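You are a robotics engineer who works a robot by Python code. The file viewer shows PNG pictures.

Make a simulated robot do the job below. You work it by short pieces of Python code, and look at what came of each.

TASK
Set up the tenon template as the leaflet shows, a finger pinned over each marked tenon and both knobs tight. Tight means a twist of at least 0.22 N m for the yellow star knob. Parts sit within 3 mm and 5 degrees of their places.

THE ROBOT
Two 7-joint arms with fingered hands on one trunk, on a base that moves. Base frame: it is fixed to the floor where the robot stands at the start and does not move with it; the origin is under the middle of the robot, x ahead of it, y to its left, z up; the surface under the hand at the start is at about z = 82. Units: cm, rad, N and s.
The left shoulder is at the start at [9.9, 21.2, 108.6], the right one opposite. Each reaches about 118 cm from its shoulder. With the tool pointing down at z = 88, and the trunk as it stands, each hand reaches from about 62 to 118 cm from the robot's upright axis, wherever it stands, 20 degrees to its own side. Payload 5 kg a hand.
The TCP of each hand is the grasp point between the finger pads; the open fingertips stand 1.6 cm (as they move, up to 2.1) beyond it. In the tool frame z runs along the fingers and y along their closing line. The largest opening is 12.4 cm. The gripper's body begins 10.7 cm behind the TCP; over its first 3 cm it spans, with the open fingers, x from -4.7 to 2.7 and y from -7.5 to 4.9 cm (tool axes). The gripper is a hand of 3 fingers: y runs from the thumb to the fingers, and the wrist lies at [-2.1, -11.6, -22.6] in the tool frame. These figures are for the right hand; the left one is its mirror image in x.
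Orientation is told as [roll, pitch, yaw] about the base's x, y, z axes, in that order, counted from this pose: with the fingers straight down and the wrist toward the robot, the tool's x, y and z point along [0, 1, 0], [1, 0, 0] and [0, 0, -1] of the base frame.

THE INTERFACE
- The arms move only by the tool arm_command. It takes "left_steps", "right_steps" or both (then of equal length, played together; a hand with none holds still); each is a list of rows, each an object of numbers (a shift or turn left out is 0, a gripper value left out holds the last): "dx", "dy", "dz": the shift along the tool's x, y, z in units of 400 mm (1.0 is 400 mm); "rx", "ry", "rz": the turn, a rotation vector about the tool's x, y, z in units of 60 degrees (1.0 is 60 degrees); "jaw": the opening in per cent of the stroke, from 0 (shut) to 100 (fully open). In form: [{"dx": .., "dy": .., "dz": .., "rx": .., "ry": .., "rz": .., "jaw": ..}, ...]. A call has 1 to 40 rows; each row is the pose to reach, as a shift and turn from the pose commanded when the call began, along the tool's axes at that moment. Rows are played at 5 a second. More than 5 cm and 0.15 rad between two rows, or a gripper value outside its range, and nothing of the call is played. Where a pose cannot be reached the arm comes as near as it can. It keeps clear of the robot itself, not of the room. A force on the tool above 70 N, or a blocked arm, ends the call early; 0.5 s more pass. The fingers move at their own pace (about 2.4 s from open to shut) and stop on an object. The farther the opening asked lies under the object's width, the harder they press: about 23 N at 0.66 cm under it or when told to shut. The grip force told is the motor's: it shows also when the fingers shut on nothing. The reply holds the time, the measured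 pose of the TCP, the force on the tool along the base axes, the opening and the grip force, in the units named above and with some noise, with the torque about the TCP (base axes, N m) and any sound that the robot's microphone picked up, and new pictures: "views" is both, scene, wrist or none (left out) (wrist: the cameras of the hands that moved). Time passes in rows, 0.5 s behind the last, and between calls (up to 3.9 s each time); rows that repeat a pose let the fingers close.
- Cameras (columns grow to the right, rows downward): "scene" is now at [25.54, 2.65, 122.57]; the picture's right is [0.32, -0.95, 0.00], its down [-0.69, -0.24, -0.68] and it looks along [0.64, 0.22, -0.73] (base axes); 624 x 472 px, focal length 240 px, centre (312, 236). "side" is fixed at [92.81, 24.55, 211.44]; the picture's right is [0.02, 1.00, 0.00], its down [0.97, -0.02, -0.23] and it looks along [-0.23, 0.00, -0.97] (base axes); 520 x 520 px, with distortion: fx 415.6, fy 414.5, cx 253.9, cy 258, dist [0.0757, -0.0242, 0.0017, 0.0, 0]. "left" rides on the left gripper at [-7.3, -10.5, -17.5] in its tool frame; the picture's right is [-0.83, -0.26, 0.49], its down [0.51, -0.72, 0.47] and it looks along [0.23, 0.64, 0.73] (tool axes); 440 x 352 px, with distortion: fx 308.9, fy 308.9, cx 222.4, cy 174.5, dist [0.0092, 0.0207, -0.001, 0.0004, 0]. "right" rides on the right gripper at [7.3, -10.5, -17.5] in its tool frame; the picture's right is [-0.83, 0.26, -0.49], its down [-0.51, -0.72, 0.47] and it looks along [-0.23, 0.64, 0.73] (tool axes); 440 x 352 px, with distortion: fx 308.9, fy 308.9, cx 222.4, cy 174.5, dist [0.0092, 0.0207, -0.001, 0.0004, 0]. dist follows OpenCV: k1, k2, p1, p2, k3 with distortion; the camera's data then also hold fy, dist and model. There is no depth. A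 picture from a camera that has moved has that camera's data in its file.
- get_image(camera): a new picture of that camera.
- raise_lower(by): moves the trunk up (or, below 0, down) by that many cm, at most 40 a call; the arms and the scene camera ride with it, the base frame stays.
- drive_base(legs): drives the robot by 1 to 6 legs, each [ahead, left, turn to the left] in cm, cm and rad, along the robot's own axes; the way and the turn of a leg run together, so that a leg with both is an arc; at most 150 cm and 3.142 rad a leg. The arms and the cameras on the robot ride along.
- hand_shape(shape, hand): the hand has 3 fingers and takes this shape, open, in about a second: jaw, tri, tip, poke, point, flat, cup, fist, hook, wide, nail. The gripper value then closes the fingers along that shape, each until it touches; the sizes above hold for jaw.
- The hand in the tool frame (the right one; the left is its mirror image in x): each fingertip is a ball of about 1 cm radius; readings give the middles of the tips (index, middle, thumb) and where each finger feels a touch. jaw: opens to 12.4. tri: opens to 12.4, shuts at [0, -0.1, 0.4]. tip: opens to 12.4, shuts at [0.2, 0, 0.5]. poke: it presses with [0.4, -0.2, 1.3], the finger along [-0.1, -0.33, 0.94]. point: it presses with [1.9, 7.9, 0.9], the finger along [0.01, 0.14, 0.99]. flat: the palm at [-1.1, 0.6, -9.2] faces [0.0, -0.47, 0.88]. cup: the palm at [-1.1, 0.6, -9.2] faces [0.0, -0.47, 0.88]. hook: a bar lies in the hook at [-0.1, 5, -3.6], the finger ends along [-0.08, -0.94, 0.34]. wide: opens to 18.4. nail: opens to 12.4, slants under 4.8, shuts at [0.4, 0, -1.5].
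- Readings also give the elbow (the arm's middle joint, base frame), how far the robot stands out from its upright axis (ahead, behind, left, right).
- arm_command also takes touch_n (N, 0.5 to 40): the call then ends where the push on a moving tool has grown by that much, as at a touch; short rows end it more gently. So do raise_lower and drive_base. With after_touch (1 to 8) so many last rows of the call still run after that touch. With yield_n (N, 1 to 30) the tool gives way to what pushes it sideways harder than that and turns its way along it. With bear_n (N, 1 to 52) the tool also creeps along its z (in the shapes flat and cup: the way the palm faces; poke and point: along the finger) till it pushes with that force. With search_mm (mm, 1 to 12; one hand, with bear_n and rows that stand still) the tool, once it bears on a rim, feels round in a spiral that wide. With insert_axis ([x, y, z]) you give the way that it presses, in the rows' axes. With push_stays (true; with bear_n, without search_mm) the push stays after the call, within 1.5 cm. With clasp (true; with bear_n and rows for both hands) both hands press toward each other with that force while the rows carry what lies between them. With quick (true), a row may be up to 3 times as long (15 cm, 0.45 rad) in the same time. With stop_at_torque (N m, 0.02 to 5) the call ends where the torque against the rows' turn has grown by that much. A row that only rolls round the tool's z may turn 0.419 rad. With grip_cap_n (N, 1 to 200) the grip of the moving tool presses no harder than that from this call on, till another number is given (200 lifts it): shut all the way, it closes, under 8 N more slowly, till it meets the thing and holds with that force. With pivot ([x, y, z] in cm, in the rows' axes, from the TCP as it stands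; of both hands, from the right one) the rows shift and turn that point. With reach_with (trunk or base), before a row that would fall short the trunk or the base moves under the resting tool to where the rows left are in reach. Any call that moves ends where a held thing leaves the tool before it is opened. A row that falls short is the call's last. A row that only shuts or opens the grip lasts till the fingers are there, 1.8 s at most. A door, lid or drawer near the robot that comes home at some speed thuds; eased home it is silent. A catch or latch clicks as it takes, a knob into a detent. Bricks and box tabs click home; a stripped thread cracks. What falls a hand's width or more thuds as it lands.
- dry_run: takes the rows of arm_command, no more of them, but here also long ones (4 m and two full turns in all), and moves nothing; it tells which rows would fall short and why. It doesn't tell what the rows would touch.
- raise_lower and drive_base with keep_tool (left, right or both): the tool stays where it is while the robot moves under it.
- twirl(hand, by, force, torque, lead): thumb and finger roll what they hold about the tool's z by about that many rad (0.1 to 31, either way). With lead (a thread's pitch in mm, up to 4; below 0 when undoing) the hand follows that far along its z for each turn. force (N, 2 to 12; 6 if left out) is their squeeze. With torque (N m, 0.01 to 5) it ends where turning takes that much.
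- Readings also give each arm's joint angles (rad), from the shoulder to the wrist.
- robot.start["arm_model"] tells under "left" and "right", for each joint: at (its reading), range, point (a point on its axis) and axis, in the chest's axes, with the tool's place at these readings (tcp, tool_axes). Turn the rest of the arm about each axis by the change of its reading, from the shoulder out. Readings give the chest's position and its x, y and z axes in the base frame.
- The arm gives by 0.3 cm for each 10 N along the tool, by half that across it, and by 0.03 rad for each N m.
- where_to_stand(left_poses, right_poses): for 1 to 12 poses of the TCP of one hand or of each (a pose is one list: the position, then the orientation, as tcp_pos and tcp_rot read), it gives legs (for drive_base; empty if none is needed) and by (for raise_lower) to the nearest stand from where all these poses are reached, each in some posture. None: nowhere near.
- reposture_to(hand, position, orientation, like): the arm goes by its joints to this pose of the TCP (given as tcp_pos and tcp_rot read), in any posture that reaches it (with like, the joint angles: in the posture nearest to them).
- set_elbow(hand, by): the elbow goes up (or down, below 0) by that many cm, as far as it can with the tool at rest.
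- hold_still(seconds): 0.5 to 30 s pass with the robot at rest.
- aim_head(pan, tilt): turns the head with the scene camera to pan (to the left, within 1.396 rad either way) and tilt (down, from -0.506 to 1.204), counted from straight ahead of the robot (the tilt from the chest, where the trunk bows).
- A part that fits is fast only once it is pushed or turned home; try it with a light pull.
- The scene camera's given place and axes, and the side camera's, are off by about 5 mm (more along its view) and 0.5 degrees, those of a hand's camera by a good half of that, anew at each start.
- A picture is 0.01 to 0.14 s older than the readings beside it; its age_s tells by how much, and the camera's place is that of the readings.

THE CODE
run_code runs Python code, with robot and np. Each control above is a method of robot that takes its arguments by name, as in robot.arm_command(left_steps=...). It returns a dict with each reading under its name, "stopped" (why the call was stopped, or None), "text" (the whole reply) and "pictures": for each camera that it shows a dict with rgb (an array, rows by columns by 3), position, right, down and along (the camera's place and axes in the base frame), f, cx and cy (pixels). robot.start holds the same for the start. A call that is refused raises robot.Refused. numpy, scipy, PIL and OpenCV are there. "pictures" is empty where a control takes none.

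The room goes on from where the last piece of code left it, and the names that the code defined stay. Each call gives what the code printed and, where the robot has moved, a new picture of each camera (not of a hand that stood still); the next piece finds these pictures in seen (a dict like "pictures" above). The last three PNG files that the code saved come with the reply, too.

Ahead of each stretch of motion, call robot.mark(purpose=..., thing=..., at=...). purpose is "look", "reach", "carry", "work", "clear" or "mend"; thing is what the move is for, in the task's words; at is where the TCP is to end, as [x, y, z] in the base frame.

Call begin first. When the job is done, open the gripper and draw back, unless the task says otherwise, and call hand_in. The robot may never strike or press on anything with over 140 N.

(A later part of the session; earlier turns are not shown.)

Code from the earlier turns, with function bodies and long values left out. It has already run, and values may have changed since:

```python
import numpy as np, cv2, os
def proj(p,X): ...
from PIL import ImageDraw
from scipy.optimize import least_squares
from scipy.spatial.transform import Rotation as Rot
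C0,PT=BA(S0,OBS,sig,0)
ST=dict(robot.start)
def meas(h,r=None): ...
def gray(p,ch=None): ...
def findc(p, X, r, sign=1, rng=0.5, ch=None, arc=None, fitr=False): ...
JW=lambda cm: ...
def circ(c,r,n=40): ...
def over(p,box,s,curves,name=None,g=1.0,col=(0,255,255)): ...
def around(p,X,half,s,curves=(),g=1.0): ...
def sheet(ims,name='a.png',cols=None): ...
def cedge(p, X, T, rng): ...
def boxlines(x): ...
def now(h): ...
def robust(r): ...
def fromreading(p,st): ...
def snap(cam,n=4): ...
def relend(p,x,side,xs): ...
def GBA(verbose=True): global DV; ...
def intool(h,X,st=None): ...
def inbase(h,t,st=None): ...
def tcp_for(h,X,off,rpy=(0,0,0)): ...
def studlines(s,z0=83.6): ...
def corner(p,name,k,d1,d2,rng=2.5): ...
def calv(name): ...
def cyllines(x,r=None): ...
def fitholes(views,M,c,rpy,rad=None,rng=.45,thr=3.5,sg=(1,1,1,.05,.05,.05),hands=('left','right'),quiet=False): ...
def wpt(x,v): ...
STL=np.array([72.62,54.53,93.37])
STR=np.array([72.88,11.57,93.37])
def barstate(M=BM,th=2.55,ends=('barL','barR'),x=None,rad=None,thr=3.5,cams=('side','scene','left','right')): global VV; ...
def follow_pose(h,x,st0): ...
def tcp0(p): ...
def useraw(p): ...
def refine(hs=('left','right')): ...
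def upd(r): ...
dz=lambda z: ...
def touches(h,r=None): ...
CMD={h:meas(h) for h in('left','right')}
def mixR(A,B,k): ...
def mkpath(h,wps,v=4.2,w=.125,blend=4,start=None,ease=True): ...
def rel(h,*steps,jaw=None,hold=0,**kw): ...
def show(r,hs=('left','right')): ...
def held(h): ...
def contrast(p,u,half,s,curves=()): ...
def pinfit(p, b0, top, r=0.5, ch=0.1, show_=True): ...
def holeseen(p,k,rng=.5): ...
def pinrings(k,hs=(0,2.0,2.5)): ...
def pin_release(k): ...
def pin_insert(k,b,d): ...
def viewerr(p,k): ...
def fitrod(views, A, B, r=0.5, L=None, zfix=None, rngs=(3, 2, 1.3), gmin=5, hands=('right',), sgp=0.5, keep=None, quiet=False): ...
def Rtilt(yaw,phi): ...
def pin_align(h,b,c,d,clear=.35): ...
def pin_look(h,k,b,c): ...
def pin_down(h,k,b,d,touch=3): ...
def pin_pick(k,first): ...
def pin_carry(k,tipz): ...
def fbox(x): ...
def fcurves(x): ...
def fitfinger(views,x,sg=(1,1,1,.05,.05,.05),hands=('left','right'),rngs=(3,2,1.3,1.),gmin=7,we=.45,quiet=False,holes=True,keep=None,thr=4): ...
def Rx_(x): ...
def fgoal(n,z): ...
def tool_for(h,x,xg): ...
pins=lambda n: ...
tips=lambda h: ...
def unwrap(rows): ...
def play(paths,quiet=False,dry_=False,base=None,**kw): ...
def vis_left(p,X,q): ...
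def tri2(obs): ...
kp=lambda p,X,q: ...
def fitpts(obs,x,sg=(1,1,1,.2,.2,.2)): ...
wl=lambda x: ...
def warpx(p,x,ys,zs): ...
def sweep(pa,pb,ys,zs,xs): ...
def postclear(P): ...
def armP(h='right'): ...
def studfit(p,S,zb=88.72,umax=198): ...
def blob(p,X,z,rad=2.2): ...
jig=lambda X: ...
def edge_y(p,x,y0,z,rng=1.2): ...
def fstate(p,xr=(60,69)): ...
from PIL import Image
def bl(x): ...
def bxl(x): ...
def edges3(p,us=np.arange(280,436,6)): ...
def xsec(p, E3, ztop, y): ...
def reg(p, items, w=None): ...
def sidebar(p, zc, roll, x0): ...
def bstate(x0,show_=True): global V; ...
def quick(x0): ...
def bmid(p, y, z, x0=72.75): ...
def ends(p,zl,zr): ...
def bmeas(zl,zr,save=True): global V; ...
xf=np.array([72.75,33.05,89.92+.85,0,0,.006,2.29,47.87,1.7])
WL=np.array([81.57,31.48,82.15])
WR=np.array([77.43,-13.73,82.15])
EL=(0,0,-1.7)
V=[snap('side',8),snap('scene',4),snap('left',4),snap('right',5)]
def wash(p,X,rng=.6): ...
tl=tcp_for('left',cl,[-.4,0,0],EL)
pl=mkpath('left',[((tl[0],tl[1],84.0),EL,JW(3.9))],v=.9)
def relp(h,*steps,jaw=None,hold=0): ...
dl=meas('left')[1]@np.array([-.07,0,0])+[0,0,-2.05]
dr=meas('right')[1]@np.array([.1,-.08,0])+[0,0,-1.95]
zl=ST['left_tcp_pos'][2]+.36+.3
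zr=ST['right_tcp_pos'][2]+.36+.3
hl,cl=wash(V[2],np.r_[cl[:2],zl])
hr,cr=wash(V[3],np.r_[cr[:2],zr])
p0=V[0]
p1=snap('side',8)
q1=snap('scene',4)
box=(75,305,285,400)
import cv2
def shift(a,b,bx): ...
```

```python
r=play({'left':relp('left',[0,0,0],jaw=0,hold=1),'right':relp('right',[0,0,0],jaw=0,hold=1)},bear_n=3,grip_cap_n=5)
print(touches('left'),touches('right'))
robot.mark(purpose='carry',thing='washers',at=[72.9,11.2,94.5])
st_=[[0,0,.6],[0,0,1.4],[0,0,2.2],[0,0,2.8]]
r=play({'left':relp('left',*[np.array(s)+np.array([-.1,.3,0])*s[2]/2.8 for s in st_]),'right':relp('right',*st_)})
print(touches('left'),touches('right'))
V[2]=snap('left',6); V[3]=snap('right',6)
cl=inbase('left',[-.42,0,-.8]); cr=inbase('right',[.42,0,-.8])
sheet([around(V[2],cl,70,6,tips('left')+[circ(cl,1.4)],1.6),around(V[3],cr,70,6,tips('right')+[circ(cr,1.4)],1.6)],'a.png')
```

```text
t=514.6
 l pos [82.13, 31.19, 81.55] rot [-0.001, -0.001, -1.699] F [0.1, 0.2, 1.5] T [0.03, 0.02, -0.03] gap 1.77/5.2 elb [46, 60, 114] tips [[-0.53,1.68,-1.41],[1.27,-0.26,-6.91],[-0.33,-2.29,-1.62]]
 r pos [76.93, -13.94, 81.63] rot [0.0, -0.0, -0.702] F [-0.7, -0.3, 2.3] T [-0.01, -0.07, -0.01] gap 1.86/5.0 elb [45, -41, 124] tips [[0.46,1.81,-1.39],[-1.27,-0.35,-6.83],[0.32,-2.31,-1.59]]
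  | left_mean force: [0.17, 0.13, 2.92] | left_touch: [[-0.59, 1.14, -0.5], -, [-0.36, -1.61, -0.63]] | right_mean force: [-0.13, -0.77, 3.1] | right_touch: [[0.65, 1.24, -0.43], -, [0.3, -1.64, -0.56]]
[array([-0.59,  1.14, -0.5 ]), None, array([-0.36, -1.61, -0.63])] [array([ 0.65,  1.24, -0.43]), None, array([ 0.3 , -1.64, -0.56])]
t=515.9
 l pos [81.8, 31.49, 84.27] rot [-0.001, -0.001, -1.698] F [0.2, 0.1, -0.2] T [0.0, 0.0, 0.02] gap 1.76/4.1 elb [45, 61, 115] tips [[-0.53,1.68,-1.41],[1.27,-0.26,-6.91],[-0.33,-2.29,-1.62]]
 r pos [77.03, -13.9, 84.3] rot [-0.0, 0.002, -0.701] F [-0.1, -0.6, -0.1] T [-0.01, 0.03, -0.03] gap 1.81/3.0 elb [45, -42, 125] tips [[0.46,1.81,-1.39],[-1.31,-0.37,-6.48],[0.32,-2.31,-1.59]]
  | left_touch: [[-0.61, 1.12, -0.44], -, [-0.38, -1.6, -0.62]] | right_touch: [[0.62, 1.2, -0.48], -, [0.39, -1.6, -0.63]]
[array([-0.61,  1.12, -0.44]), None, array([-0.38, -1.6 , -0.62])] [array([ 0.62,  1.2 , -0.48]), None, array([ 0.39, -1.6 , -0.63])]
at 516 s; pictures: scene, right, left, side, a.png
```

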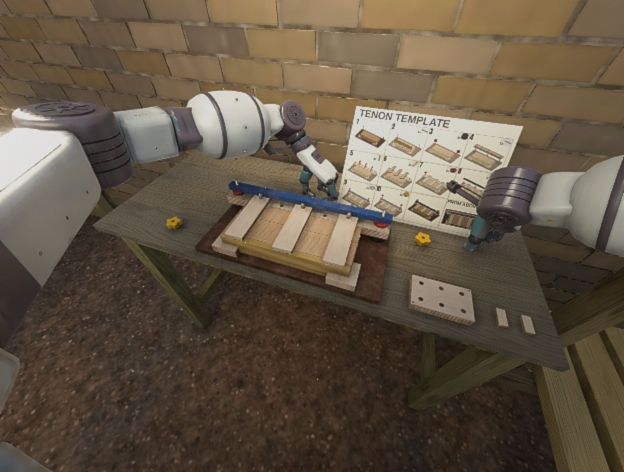

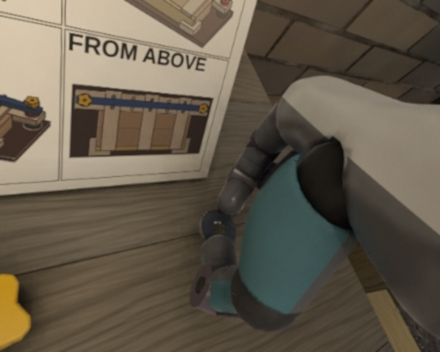

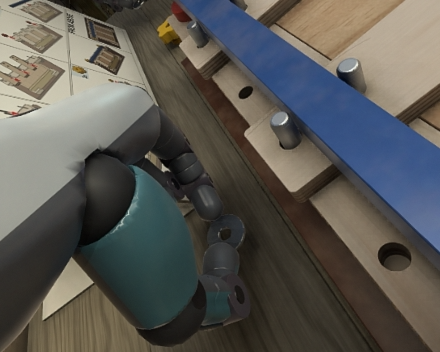

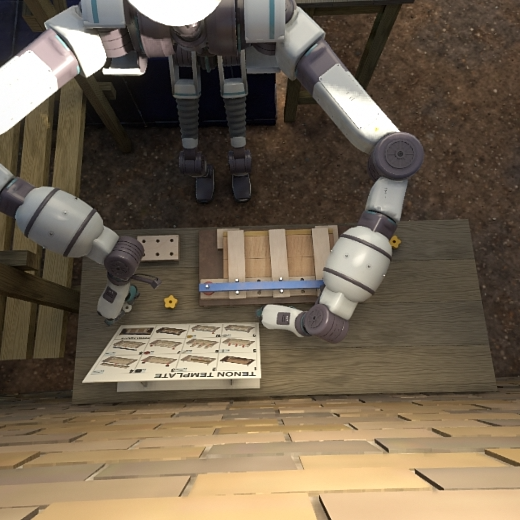

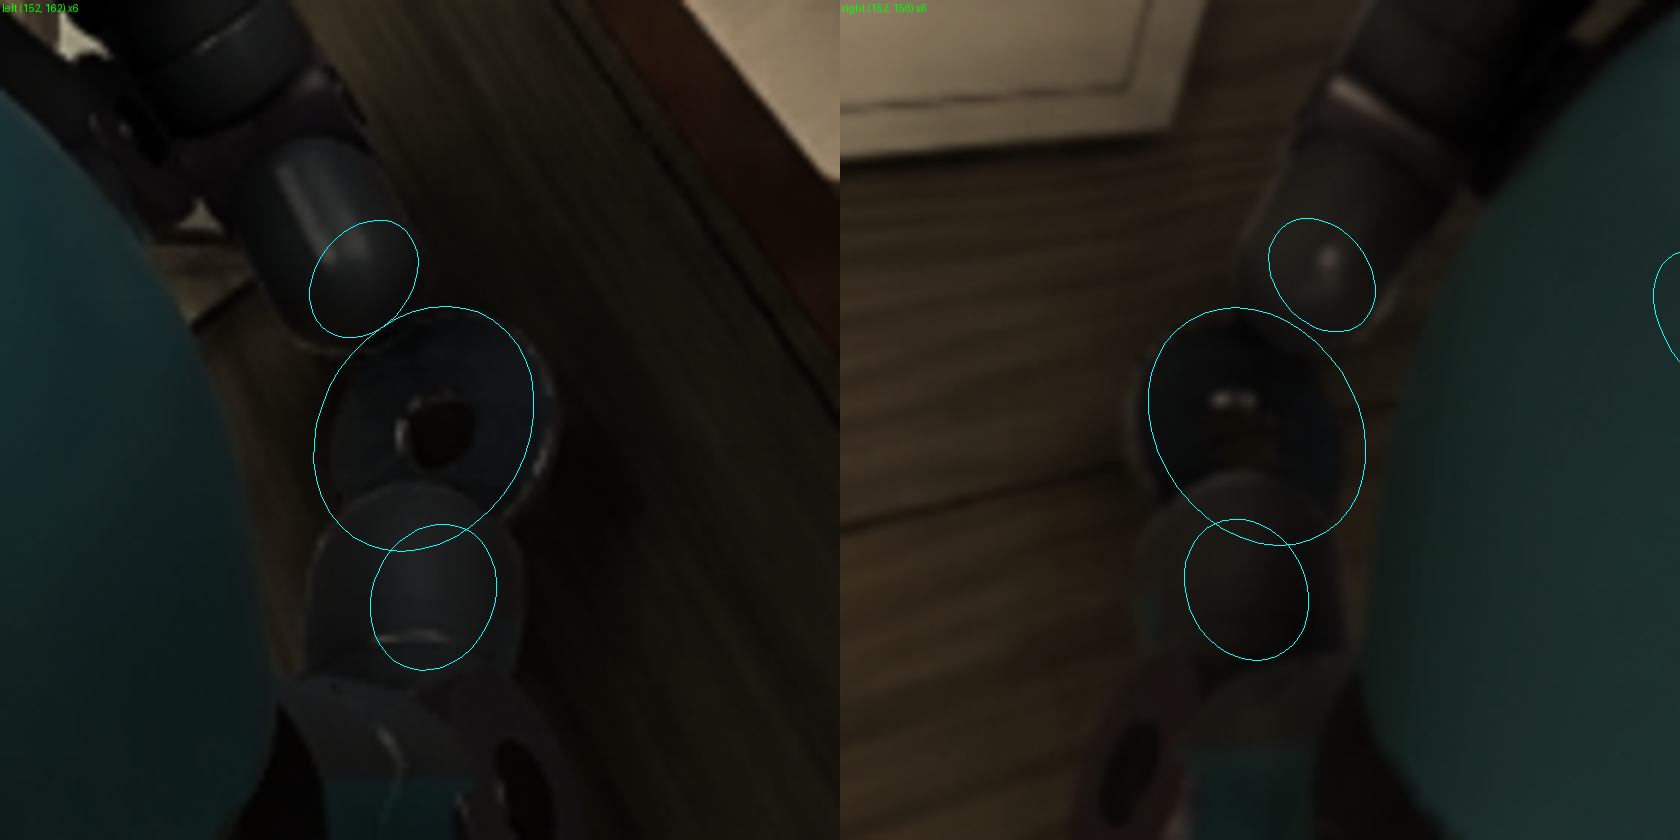

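```python
OL=np.array([-.55,-.2,-.4]); OR=np.array([.55,-.2,-.4])   # washer's lower face, middle, in the tool
EL=(0,0,-.15); ER=(0,0,0)
tl=tcp_for('left',STL+[0,0,.9],OL,EL); tr=tcp_for('right',STR+[0,0,.9],OR,ER); print(tl,tr)
pl=mkpath('left',[((81.5,33,95.5),(0,0,-1.55)),((75,50,97),(0,0,-.5)),((tl[0],tl[1],96),EL),(tl,EL)],v=3.4,blend=2.5)
pr=mkpath('right',[((75.5,-12,93),(0,0,-.6)),((73.3,6,97),(0,0,-.12)),((tr[0],tr[1],96),ER),(tr,ER)],v=2.9,blend=2.5)
print(len(pl),len(pr),play({'left':pl,'right':pr},dry_=True))
robot.mark(purpose='carry',thing='washers',at=list(map(float,tr)))
r=play({'left':pl+[pl[-1]],'right':pr})
print(touches('left'),touches('right'))
V=[snap('side',8),snap('scene',8),snap('left',6),snap('right',6)]
cl=inbase('left',OL-[0,0,.3]); cr=inbase('right',OR-[0,0,.3])
stv=lambda S_:[circ(S_,.4),circ(S_-[0,0,1.75],.4)]
sheet([over(V[2],(0,0,440,352),2,[circ(cl,1.4)]+stv(STL),None,1.3),over(V[3],(0,0,440,352),2,[circ(cr,1.4)]+stv(STR),None,1.3)],'a.png')
sheet([around(V[2],cl,50,9,[],1.5),around(V[3],cr,50,9,[],1.5),around(V[1],cl,22,20,stv(STL),1.5),around(V[1],cr,22,20,stv(STR),1.3)],'b.png',2)
```

```text
[72.9  55.04 93.87] [73.08 11.02 93.87]
17 14 every row is in reach
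t=519.9
 l pos [72.72, 55.05, 93.78] rot [0.006, -0.005, -0.154] F [-0.3, -0.4, -0.4] T [0.01, 0.0, -0.01] gap 1.77/5.5 elb [22, 78, 121] tips [[-0.53,1.68,-1.41],[1.27,-0.26,-6.91],[-0.33,-2.29,-1.62]]
 r pos [73.14, 11.12, 93.59] rot [0.002, 0.0, -0.006] F [0.2, 0.7, 0.1] T [-0.01, 0.0, -0.03] gap 1.81/3.3 elb [50, -31, 131] tips [[0.46,1.81,-1.39],[-1.31,-0.37,-6.48],[0.32,-2.31,-1.59]]
  | left_touch: [[-0.61, 1.26, -0.67], -, [-0.32, -1.57, -0.6]] | right_touch: [[0.57, 1.26, -0.54], -, [0.34, -1.59, -0.54]]
[array([-0.61,  1.26, -0.67]), None, array([-0.32, -1.57, -0.6 ])] [array([ 0.57,  1.26, -0.54]), None, array([ 0.34, -1.59, -0.54])]
at 520 s; pictures: scene, right, left, side, a.png, b.png
```

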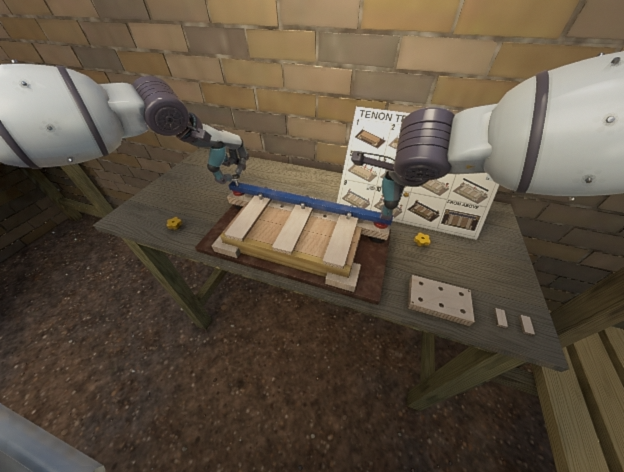

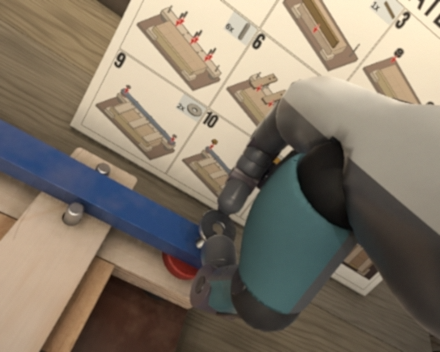

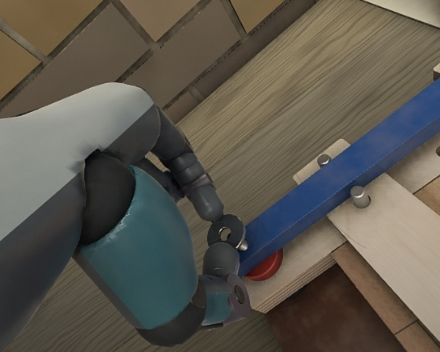

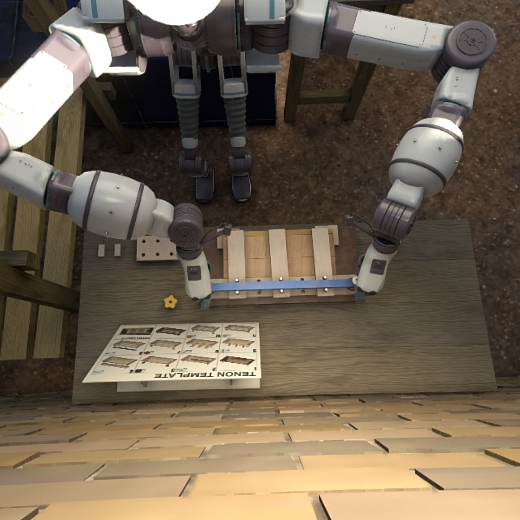

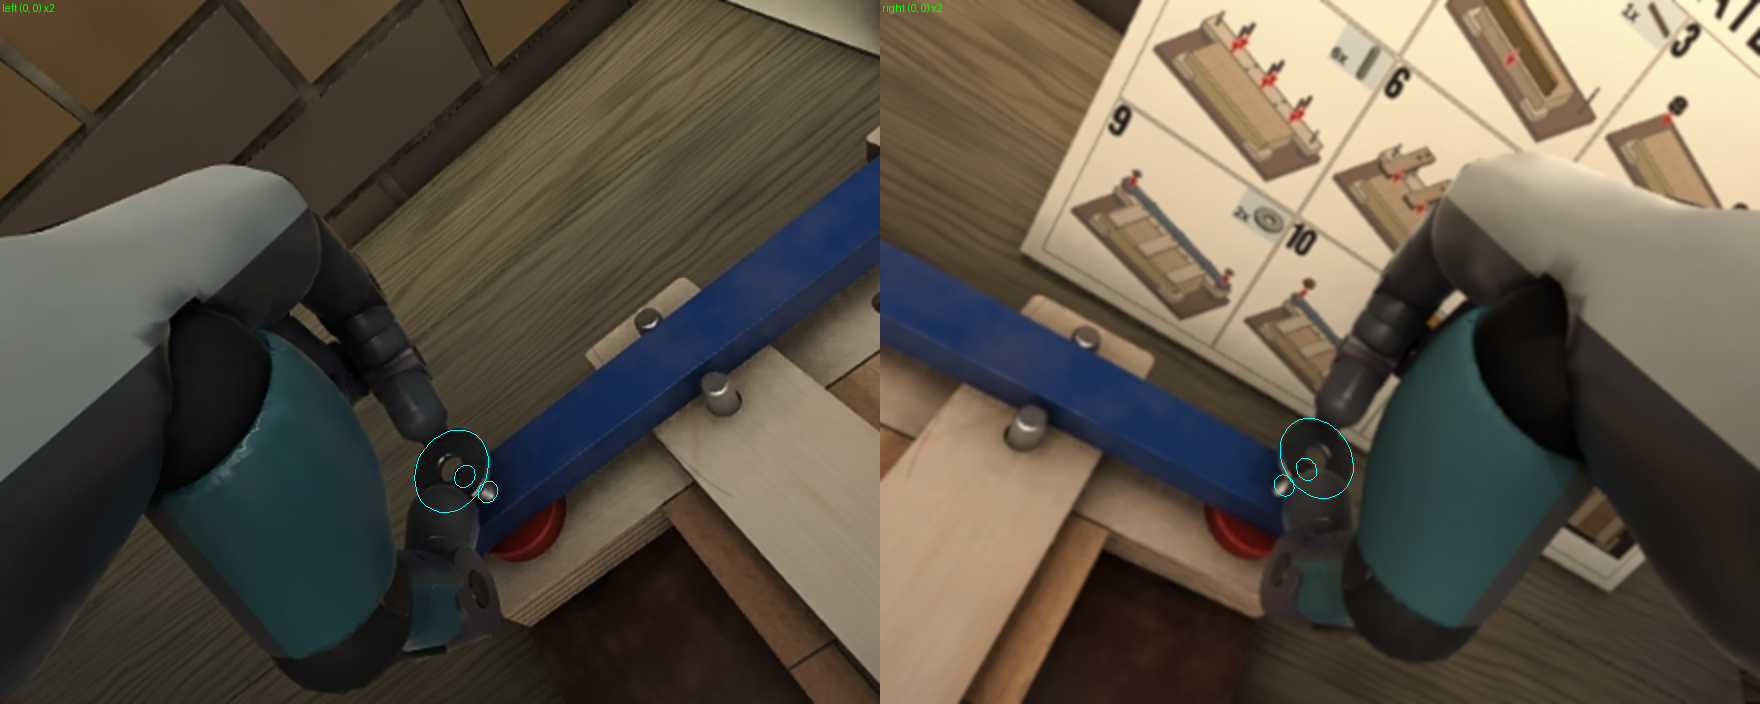

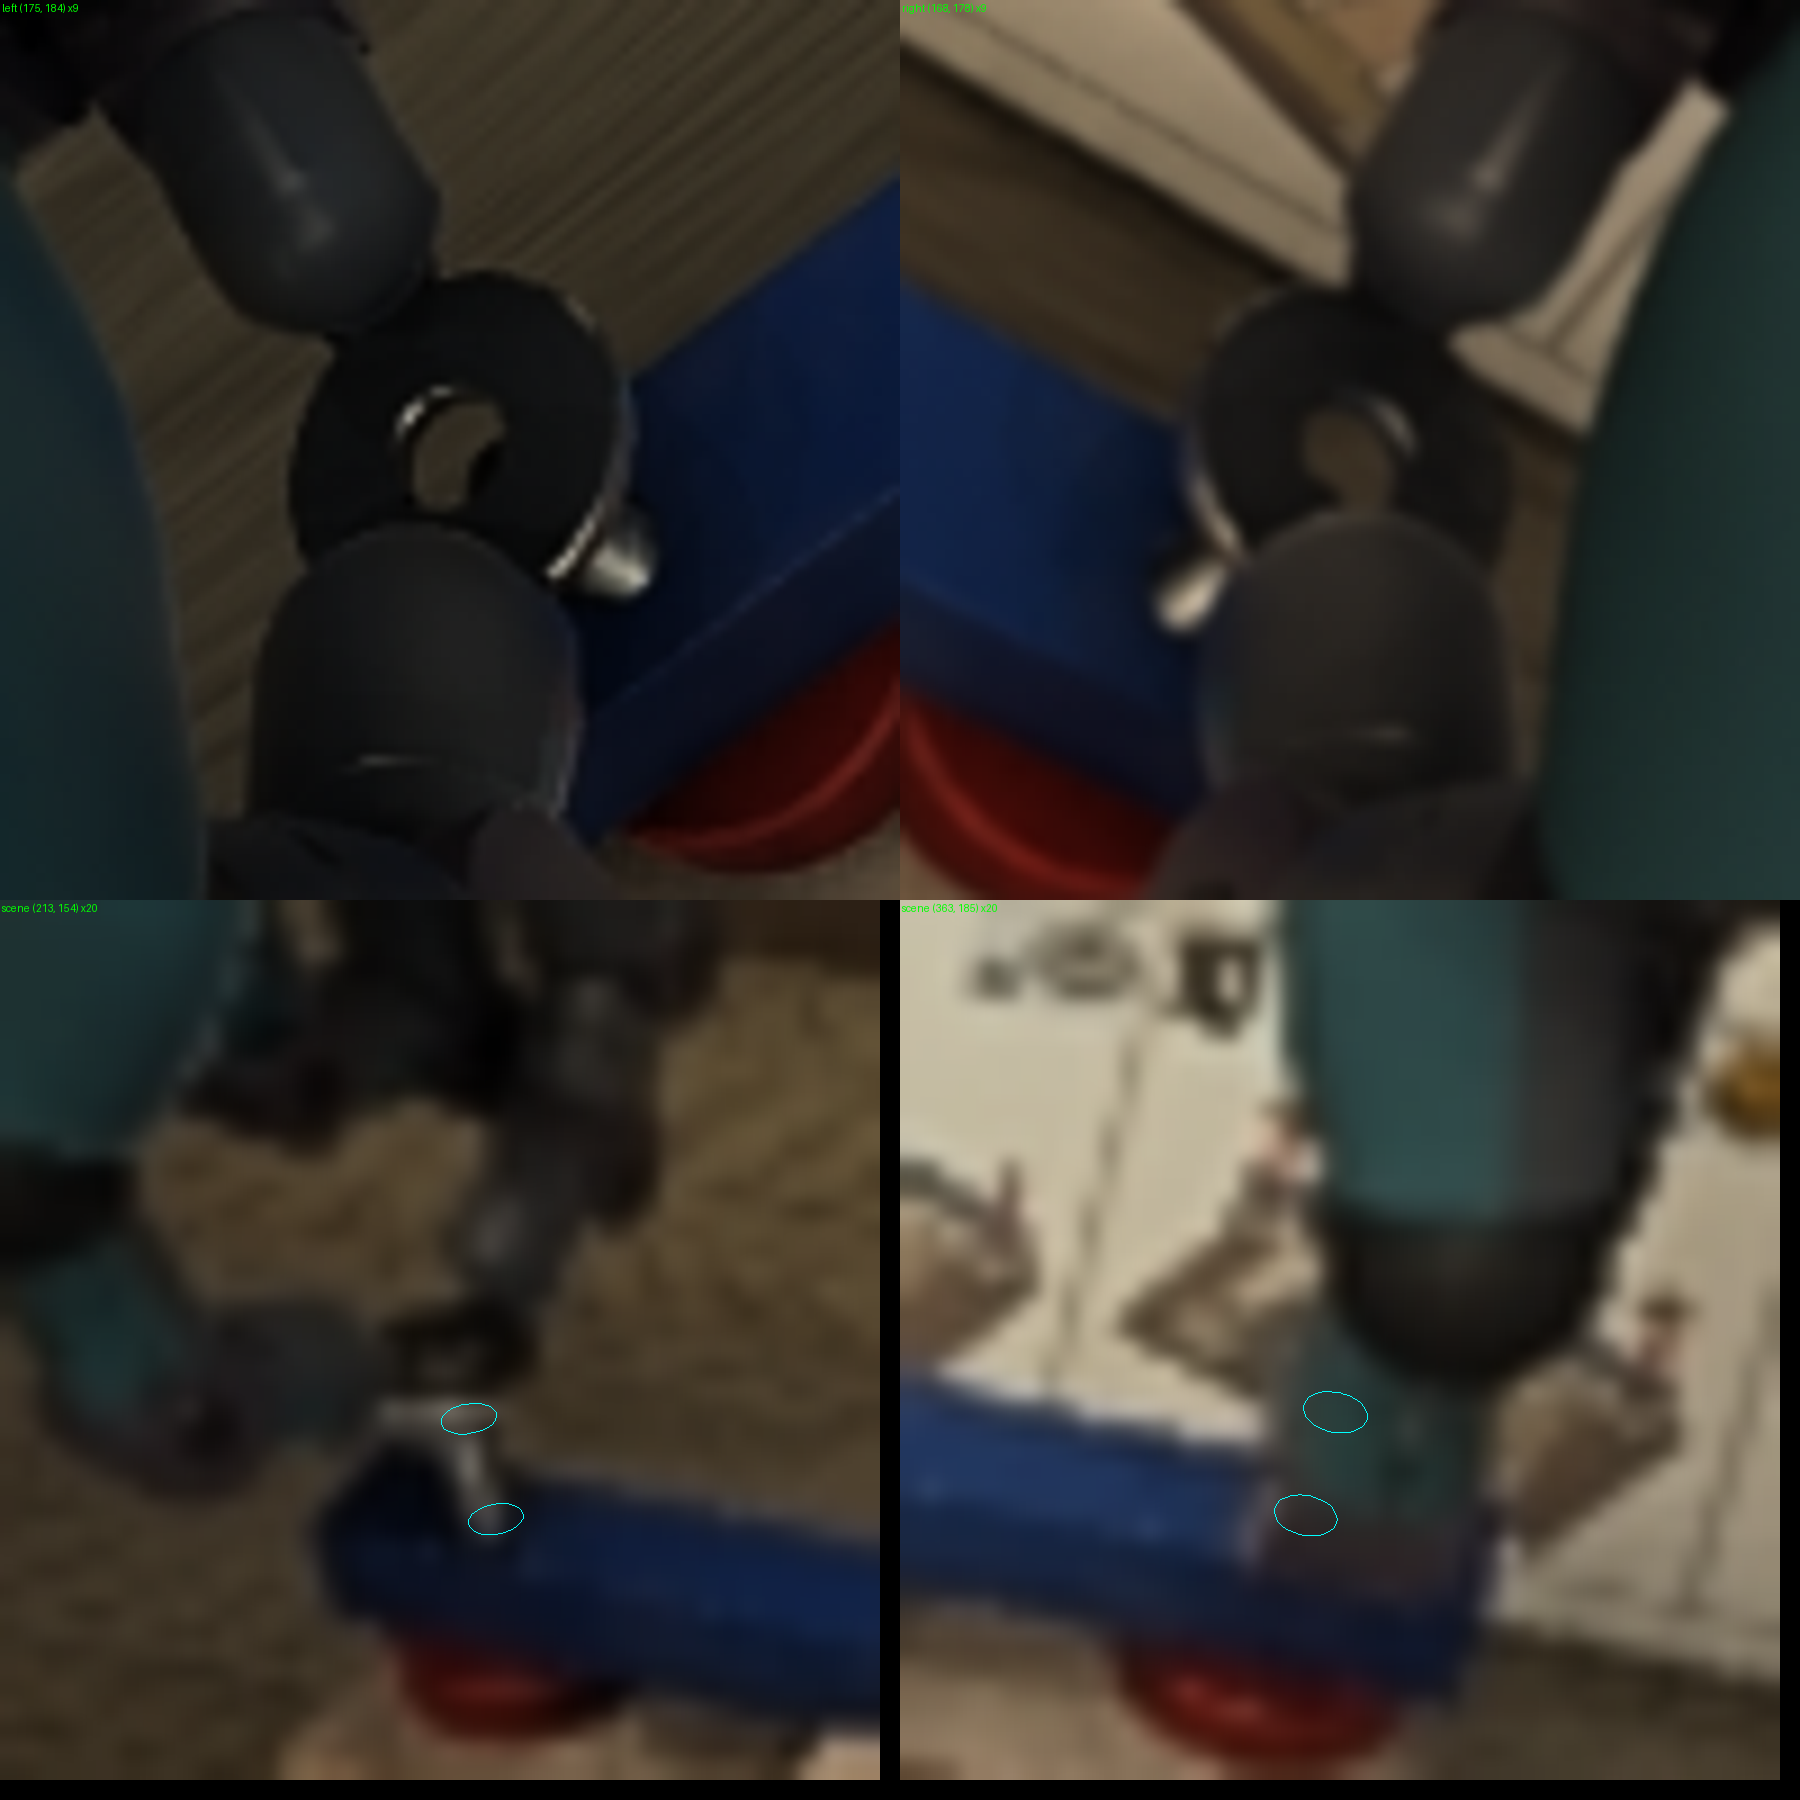

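```python
V[2]=snap('left',16); V[3]=snap('right',16)
def enh(p,u,half,s,curves=(),lo=None,hi=None,gam=.6,grid=False):
    a=(p['f32'] if 'f32' in p else p['rgb'].astype(np.float32)); u=np.round(u).astype(int); x0,y0=u[0]-half,u[1]-half
    c=a[y0:y0+2*half,x0:x0+2*half]; lo=np.percentile(c,.5) if lo is None else lo; hi=np.percentile(c,96) if hi is None else hi
    c=np.clip((c-lo)/(hi-lo),0,1)**gam*255
    im=Image.fromarray(c.astype(np.uint8)).resize((2*half*s,2*half*s),Image.BICUBIC); d=ImageDraw.Draw(im)
    for k,cv in enumerate(curves):
        uv=(proj(p,cv)-[x0,y0]+.5)*s; d.line([tuple(a) for a in uv],fill=[(0,255,255),(255,255,0),(255,0,255),(0,255,0)][k%4])
    d.text((2,2),'%s %s x%d'%(p['cam'],(x0,y0),s),fill=(0,255,0)); return im
res={}
for p,h,O_,S_ in((V[2],'left',OL,STL),(V[3],'right',OR,STR)):
    c=inbase(h,O_-[0,0,.32]); th=np.linspace(0,2*np.pi,72,endpoint=False); e=np.c_[np.cos(th),np.sin(th),0*th]; T=np.c_[-np.sin(th),np.cos(th),0*th]
    tt=(meas(h)[1].T@e.T).T; v=(c-p['position'])[:2]; v/=np.linalg.norm(v); fv=e[:,:2]@v
    vis=(abs(tt[:,1])<.72)|((tt[:,1]>0)&(abs(tt[:,0])>.55))
    for it in range(3):
        near=fv<0; P_=c+e*1.4-np.c_[0*th,0*th,near*.3]
        u,nr,g=cedge(p,P_,T,2.5 if it==0 else 1.2); ok=(g>4)&vis
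        f=lambda d:((proj(p,(np.r_[d[:2],c[2]]+e*d[2]-np.c_[0*th,0*th,near*.3])[ok])-u[ok])*nr[ok]).sum(1)
        d=least_squares(lambda d:np.r_[robust(f(d)/.3),(d[2]-1.4)/.02],np.r_[c[:2],1.4]).x; c=np.r_[d[:2],c[2]]
    print(h,c.round(3),d[2].round(3),ok.sum(),np.median(abs(f(d))).round(2),'tool',intool(h,c).round(2)); res[h]=c
ims=[]
for p,h,S_ in((V[2],'left',STL),(V[3],'right',STR)):
    c=res[h]; u=proj(p,c)[0]
    ims+=[enh(p,u+[0,3],28,16),enh(p,u+[0,3],28,16,[circ(c,1.4),circ(c,.45),circ(S_,.32),circ(S_-[0,0,1.75],.4),circ(c-[0,0,.3],1.4),circ(c-[0,0,.3],.45),circ(S_-[0,0,.1],.4)])]
sheet(ims,'a.png',2)
```

```text
left [72.51 54.53 94.5 ] 1.381 33 0.1 tool [-0.54 -0.12 -0.72]
right [73.03 11.7  94.31] 1.36 26 0.21 tool [ 0.58 -0.12 -0.72]
at 520 s; pictures: a.png
```

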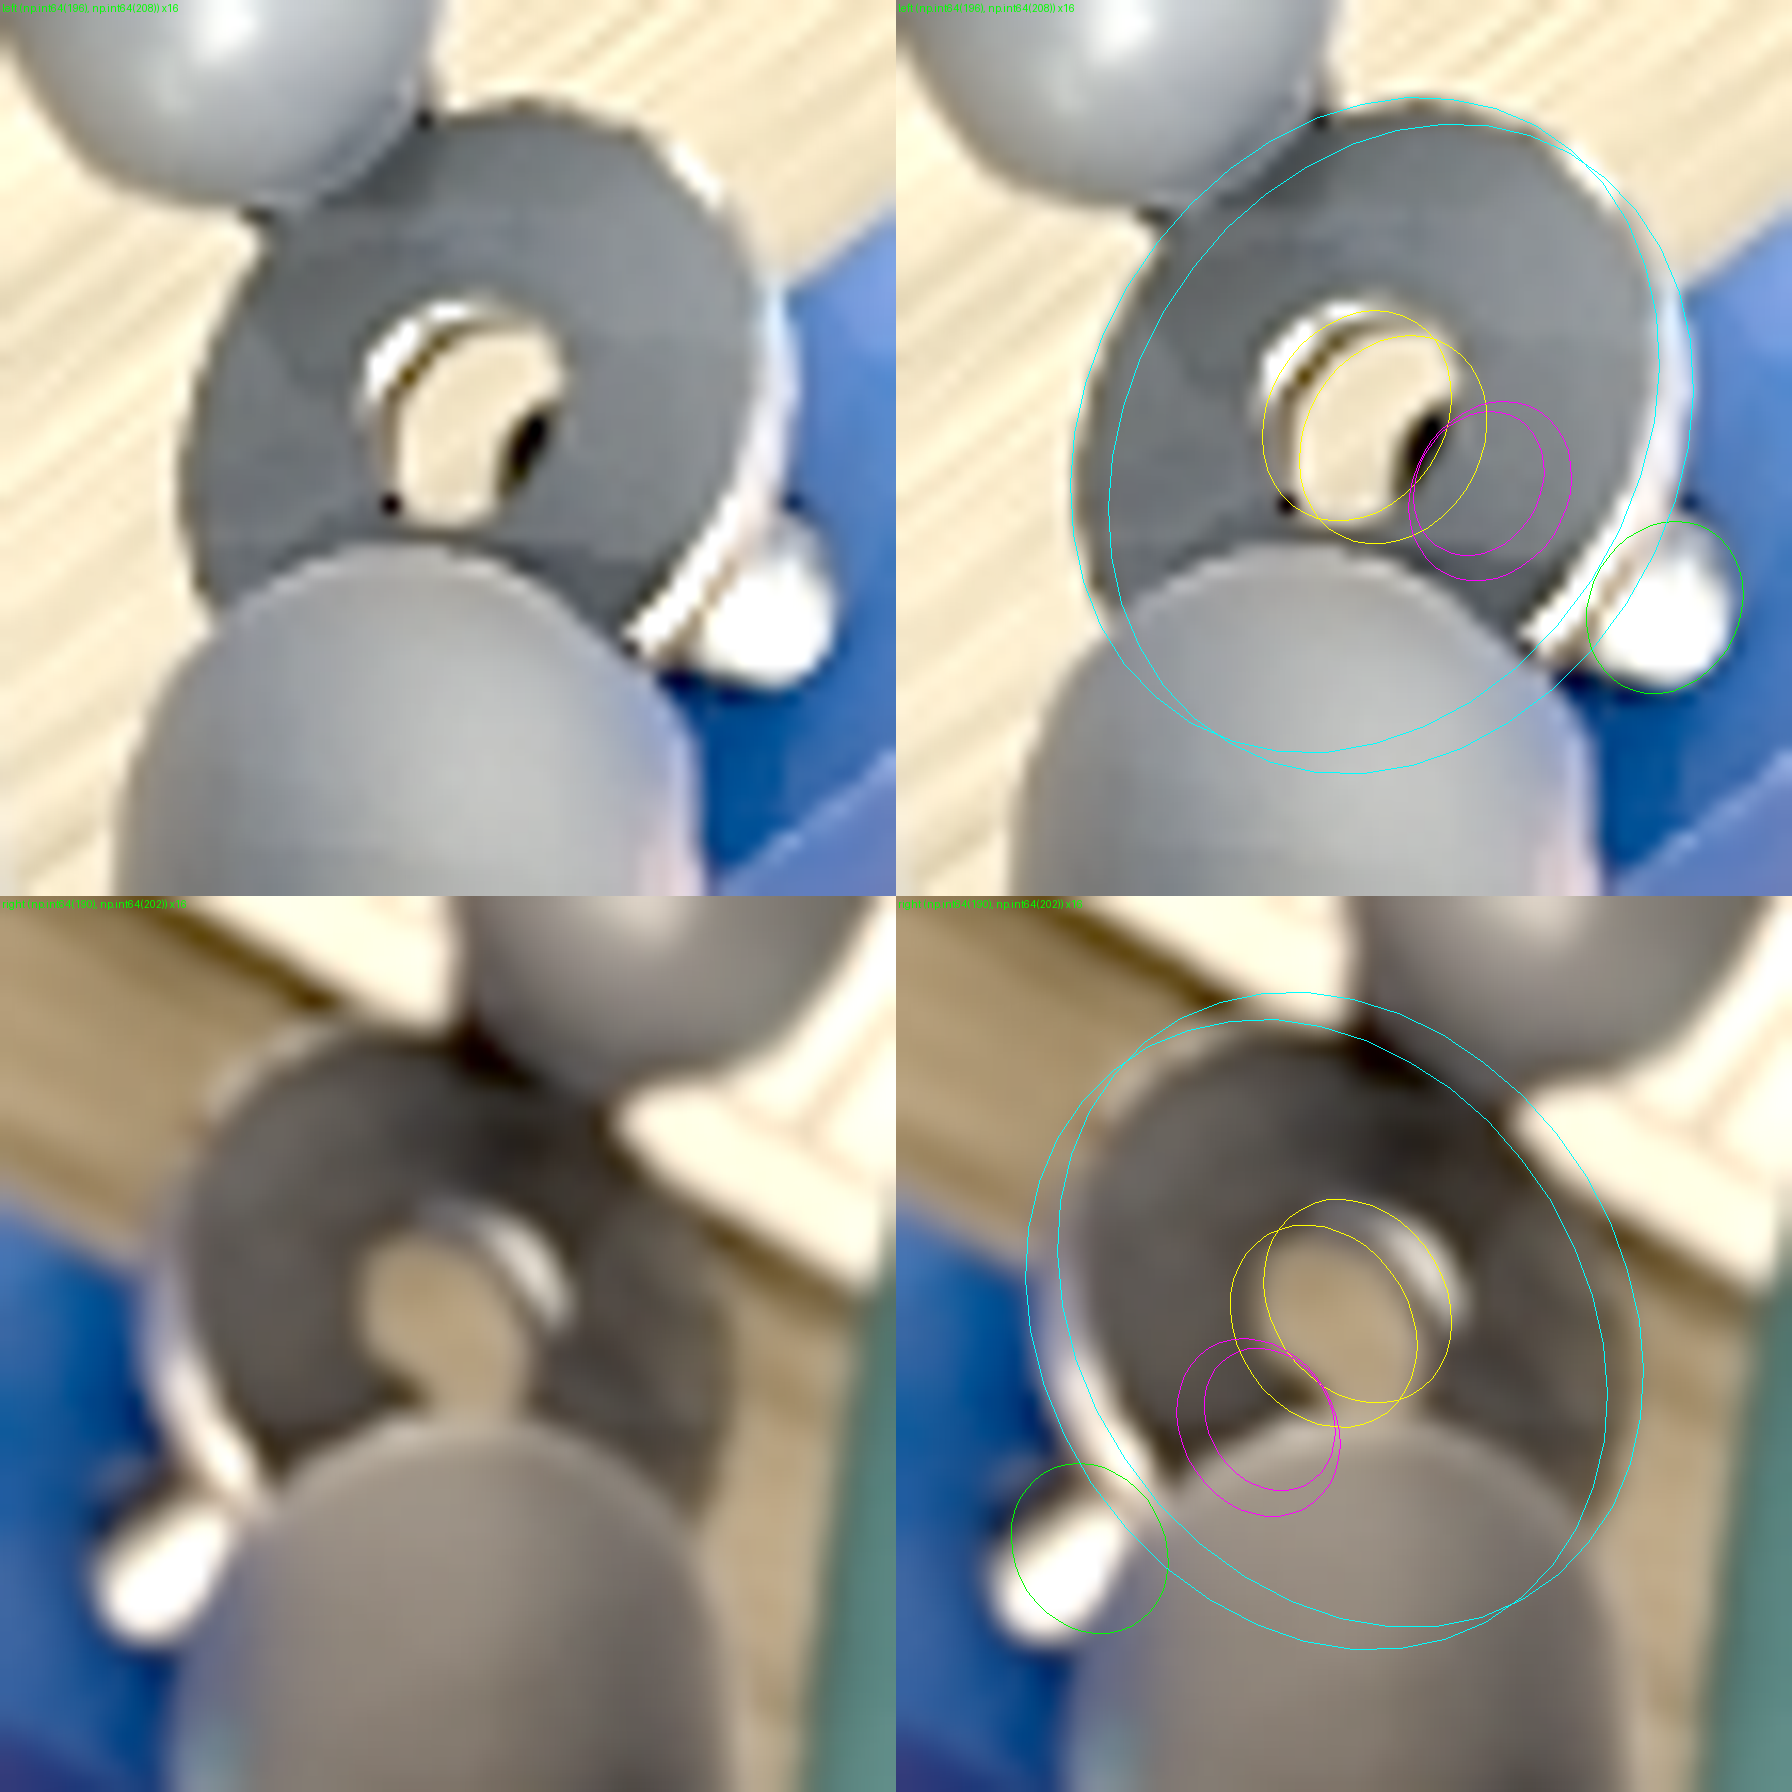

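```python
ps=snap('side',16); PN={}
for n in(0,2,4):
    for k in'nf':
        X=np.r_[PT['B%s%d'%(k,n)][:2],91.35]; c=findc(ps,X,.42,sign=-1,rng=.4); PN[k+str(n)]=c[0]; print(k,n,c[0].round(2),round(c[2],1))
ims=[]
for p,n in((V[2],4),(V[3],0)):
    for k in'nf':
        X=PN[k+str(n)]; ims.append(enh(p,proj(p,X)[0],18,12,[circ(X,.36),circ(X-[0,0,.1],.45),circ(np.r_[X[:2],89.92],.45)],gam=.8))
for k in('n4','f4','n0','f0'): ims.append(enh(ps,proj(ps,PN[k])[0],6,36,[circ(PN[k],.45)],gam=1,hi=255))
sheet(ims,'a.png',4)
sheet([over(V[2],(200,60,440,330),3.6,boxlines(xf)+[circ(STL-[0,0,3.45],1.98)],None,1.3),over(V[3],(0,60,240,330),3.6,boxlines(xf)+[circ(STR-[0,0,3.45],1.98)],None,1.3)],'b.png')
```

```text
n 0 [70.9  20.16 91.35] 9.2
f 0 [74.52 20.24 91.35] 10.4
n 2 [70.84 33.16 91.35] 8.8
f 2 [74.47 33.22 91.35] 10.4
n 4 [70.77 46.14 91.35] 8.8
f 4 [74.41 46.21 91.35] 10.6
at 520 s; pictures: a.png, b.png
```

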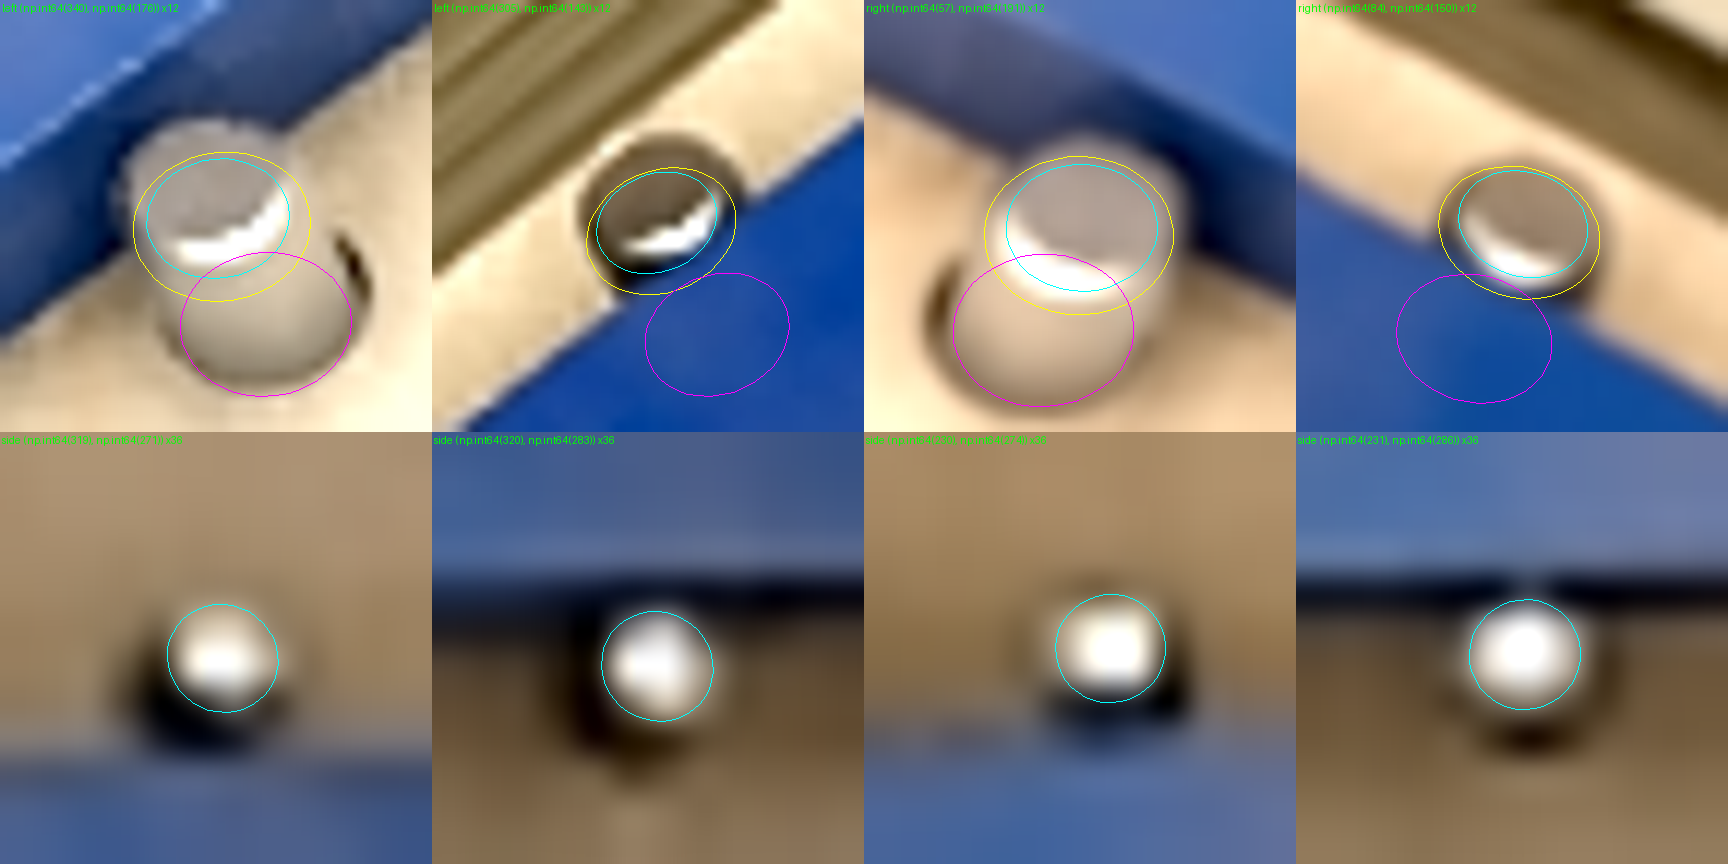

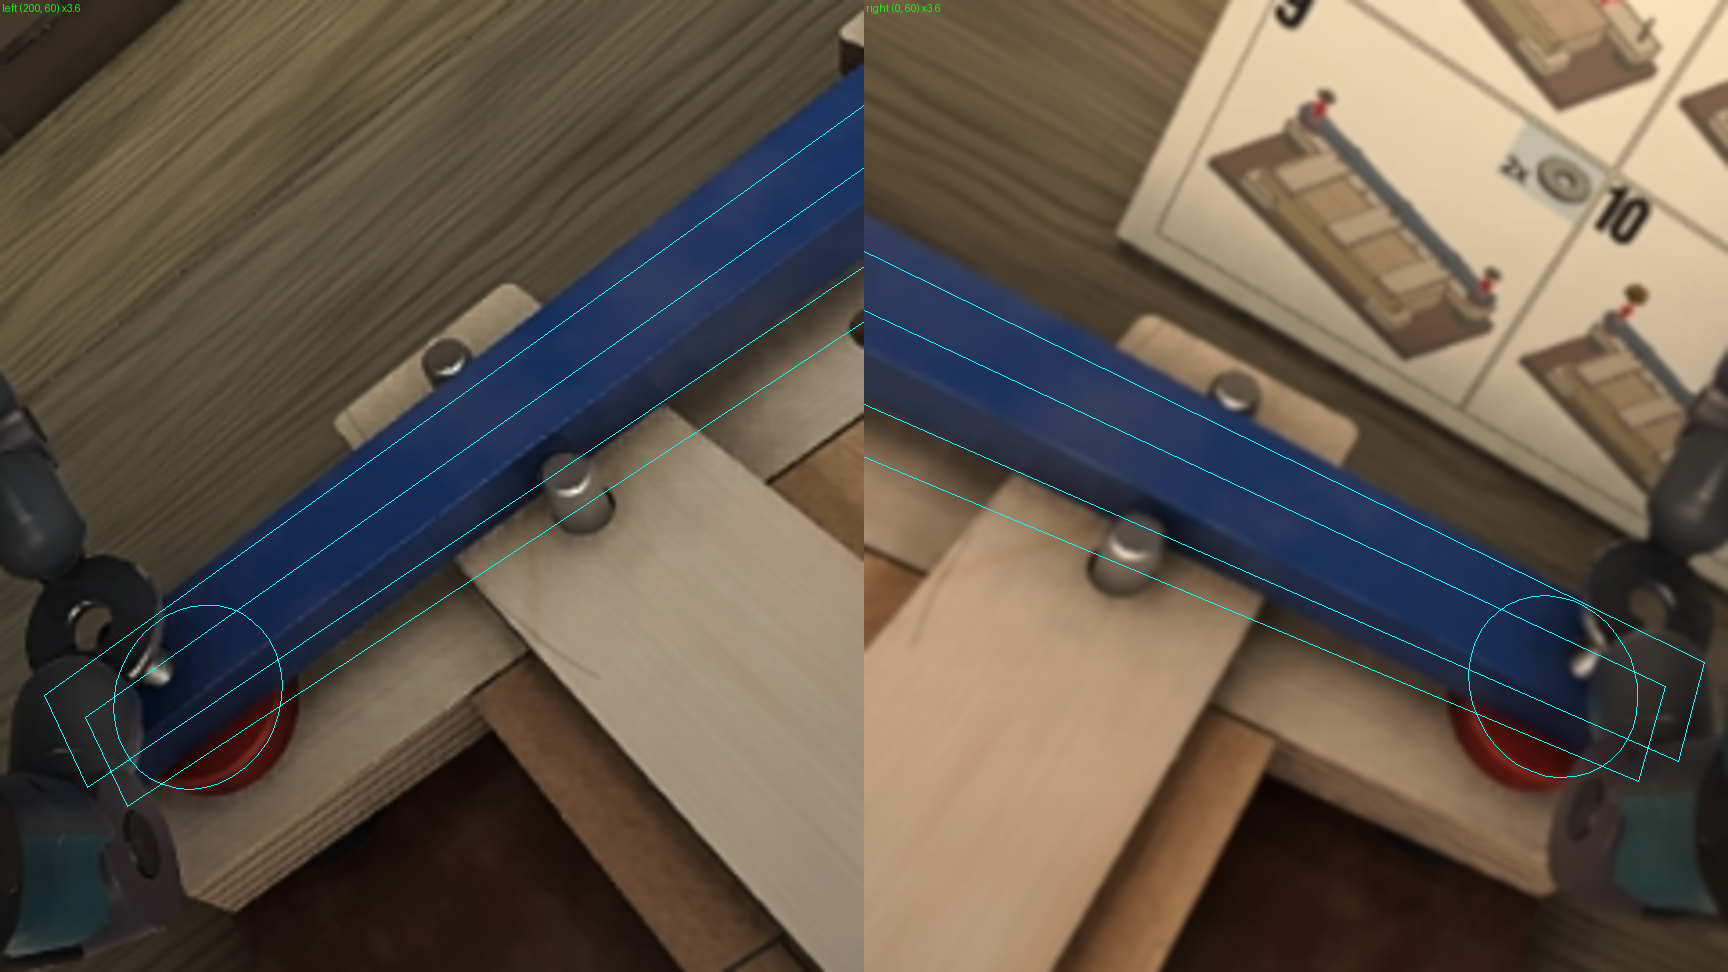

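```python
WT={'left':np.array([-.545,-.12,-.72]),'right':np.array([.56,-.16,-.72])}
dl=np.array([.10,0,-.5]); dr=np.array([-.22,-.05,-.33])
r=play({'left':relp('left',dl*.4,dl*.8,dl,hold=1),'right':relp('right',dr*.4,dr*.8,dr,hold=1)})
def wlook(hs=('left','right')):
    ims=[]
    for h in hs:
        p=snap(h,14); V[2+(h=='right')]=p; S_=STL if h=='left' else STR
        c=inbase(h,WT[h]); u=proj(p,c)[0]; print(h,'washer top',c.round(2),'stud-washer',(S_-c).round(2))
        ims+=[enh(p,u+[0,3],28,16),enh(p,u+[0,3],28,16,[circ(c,1.4),circ(c,.47),circ(S_,.32),circ(S_-[0,0,1.75],.4),circ(c-[0,0,.3],1.4),circ(c-[0,0,.3],.47),circ(S_-[0,0,.1],.4)])]
    sheet(ims,'a.png',2)
wlook()
```

```text
t=520.8
 l pos [72.97, 54.98, 93.3] rot [0.006, -0.005, -0.154] F [-0.3, 0.4, -0.3] T [0.01, -0.03, 0.01] gap 1.77/5.3 elb [22, 77, 121] tips [[-0.53,1.68,-1.41],[1.27,-0.26,-6.91],[-0.33,-2.29,-1.62]]
 r pos [73.0, 11.03, 93.32] rot [0.003, 0.0, -0.006] F [0.7, 0.6, 0.6] T [-0.01, 0.0, 0.0] gap 1.81/3.6 elb [50, -31, 131] tips [[0.46,1.81,-1.39],[-1.31,-0.37,-6.48],[0.32,-2.31,-1.59]]
  | left_touch: [[-0.47, 1.12, -0.51], -, [-0.39, -1.65, -0.6]] | right_touch: [[0.66, 1.21, -0.48], -, [0.34, -1.63, -0.67]]
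left washer top [72.76 54.45 94.02] stud-washer [-0.14  0.08 -0.65]
right washer top [72.84 11.59 94.04] stud-washer [ 0.04 -0.02 -0.67]
at 521 s; pictures: scene, left, side, a.png
```

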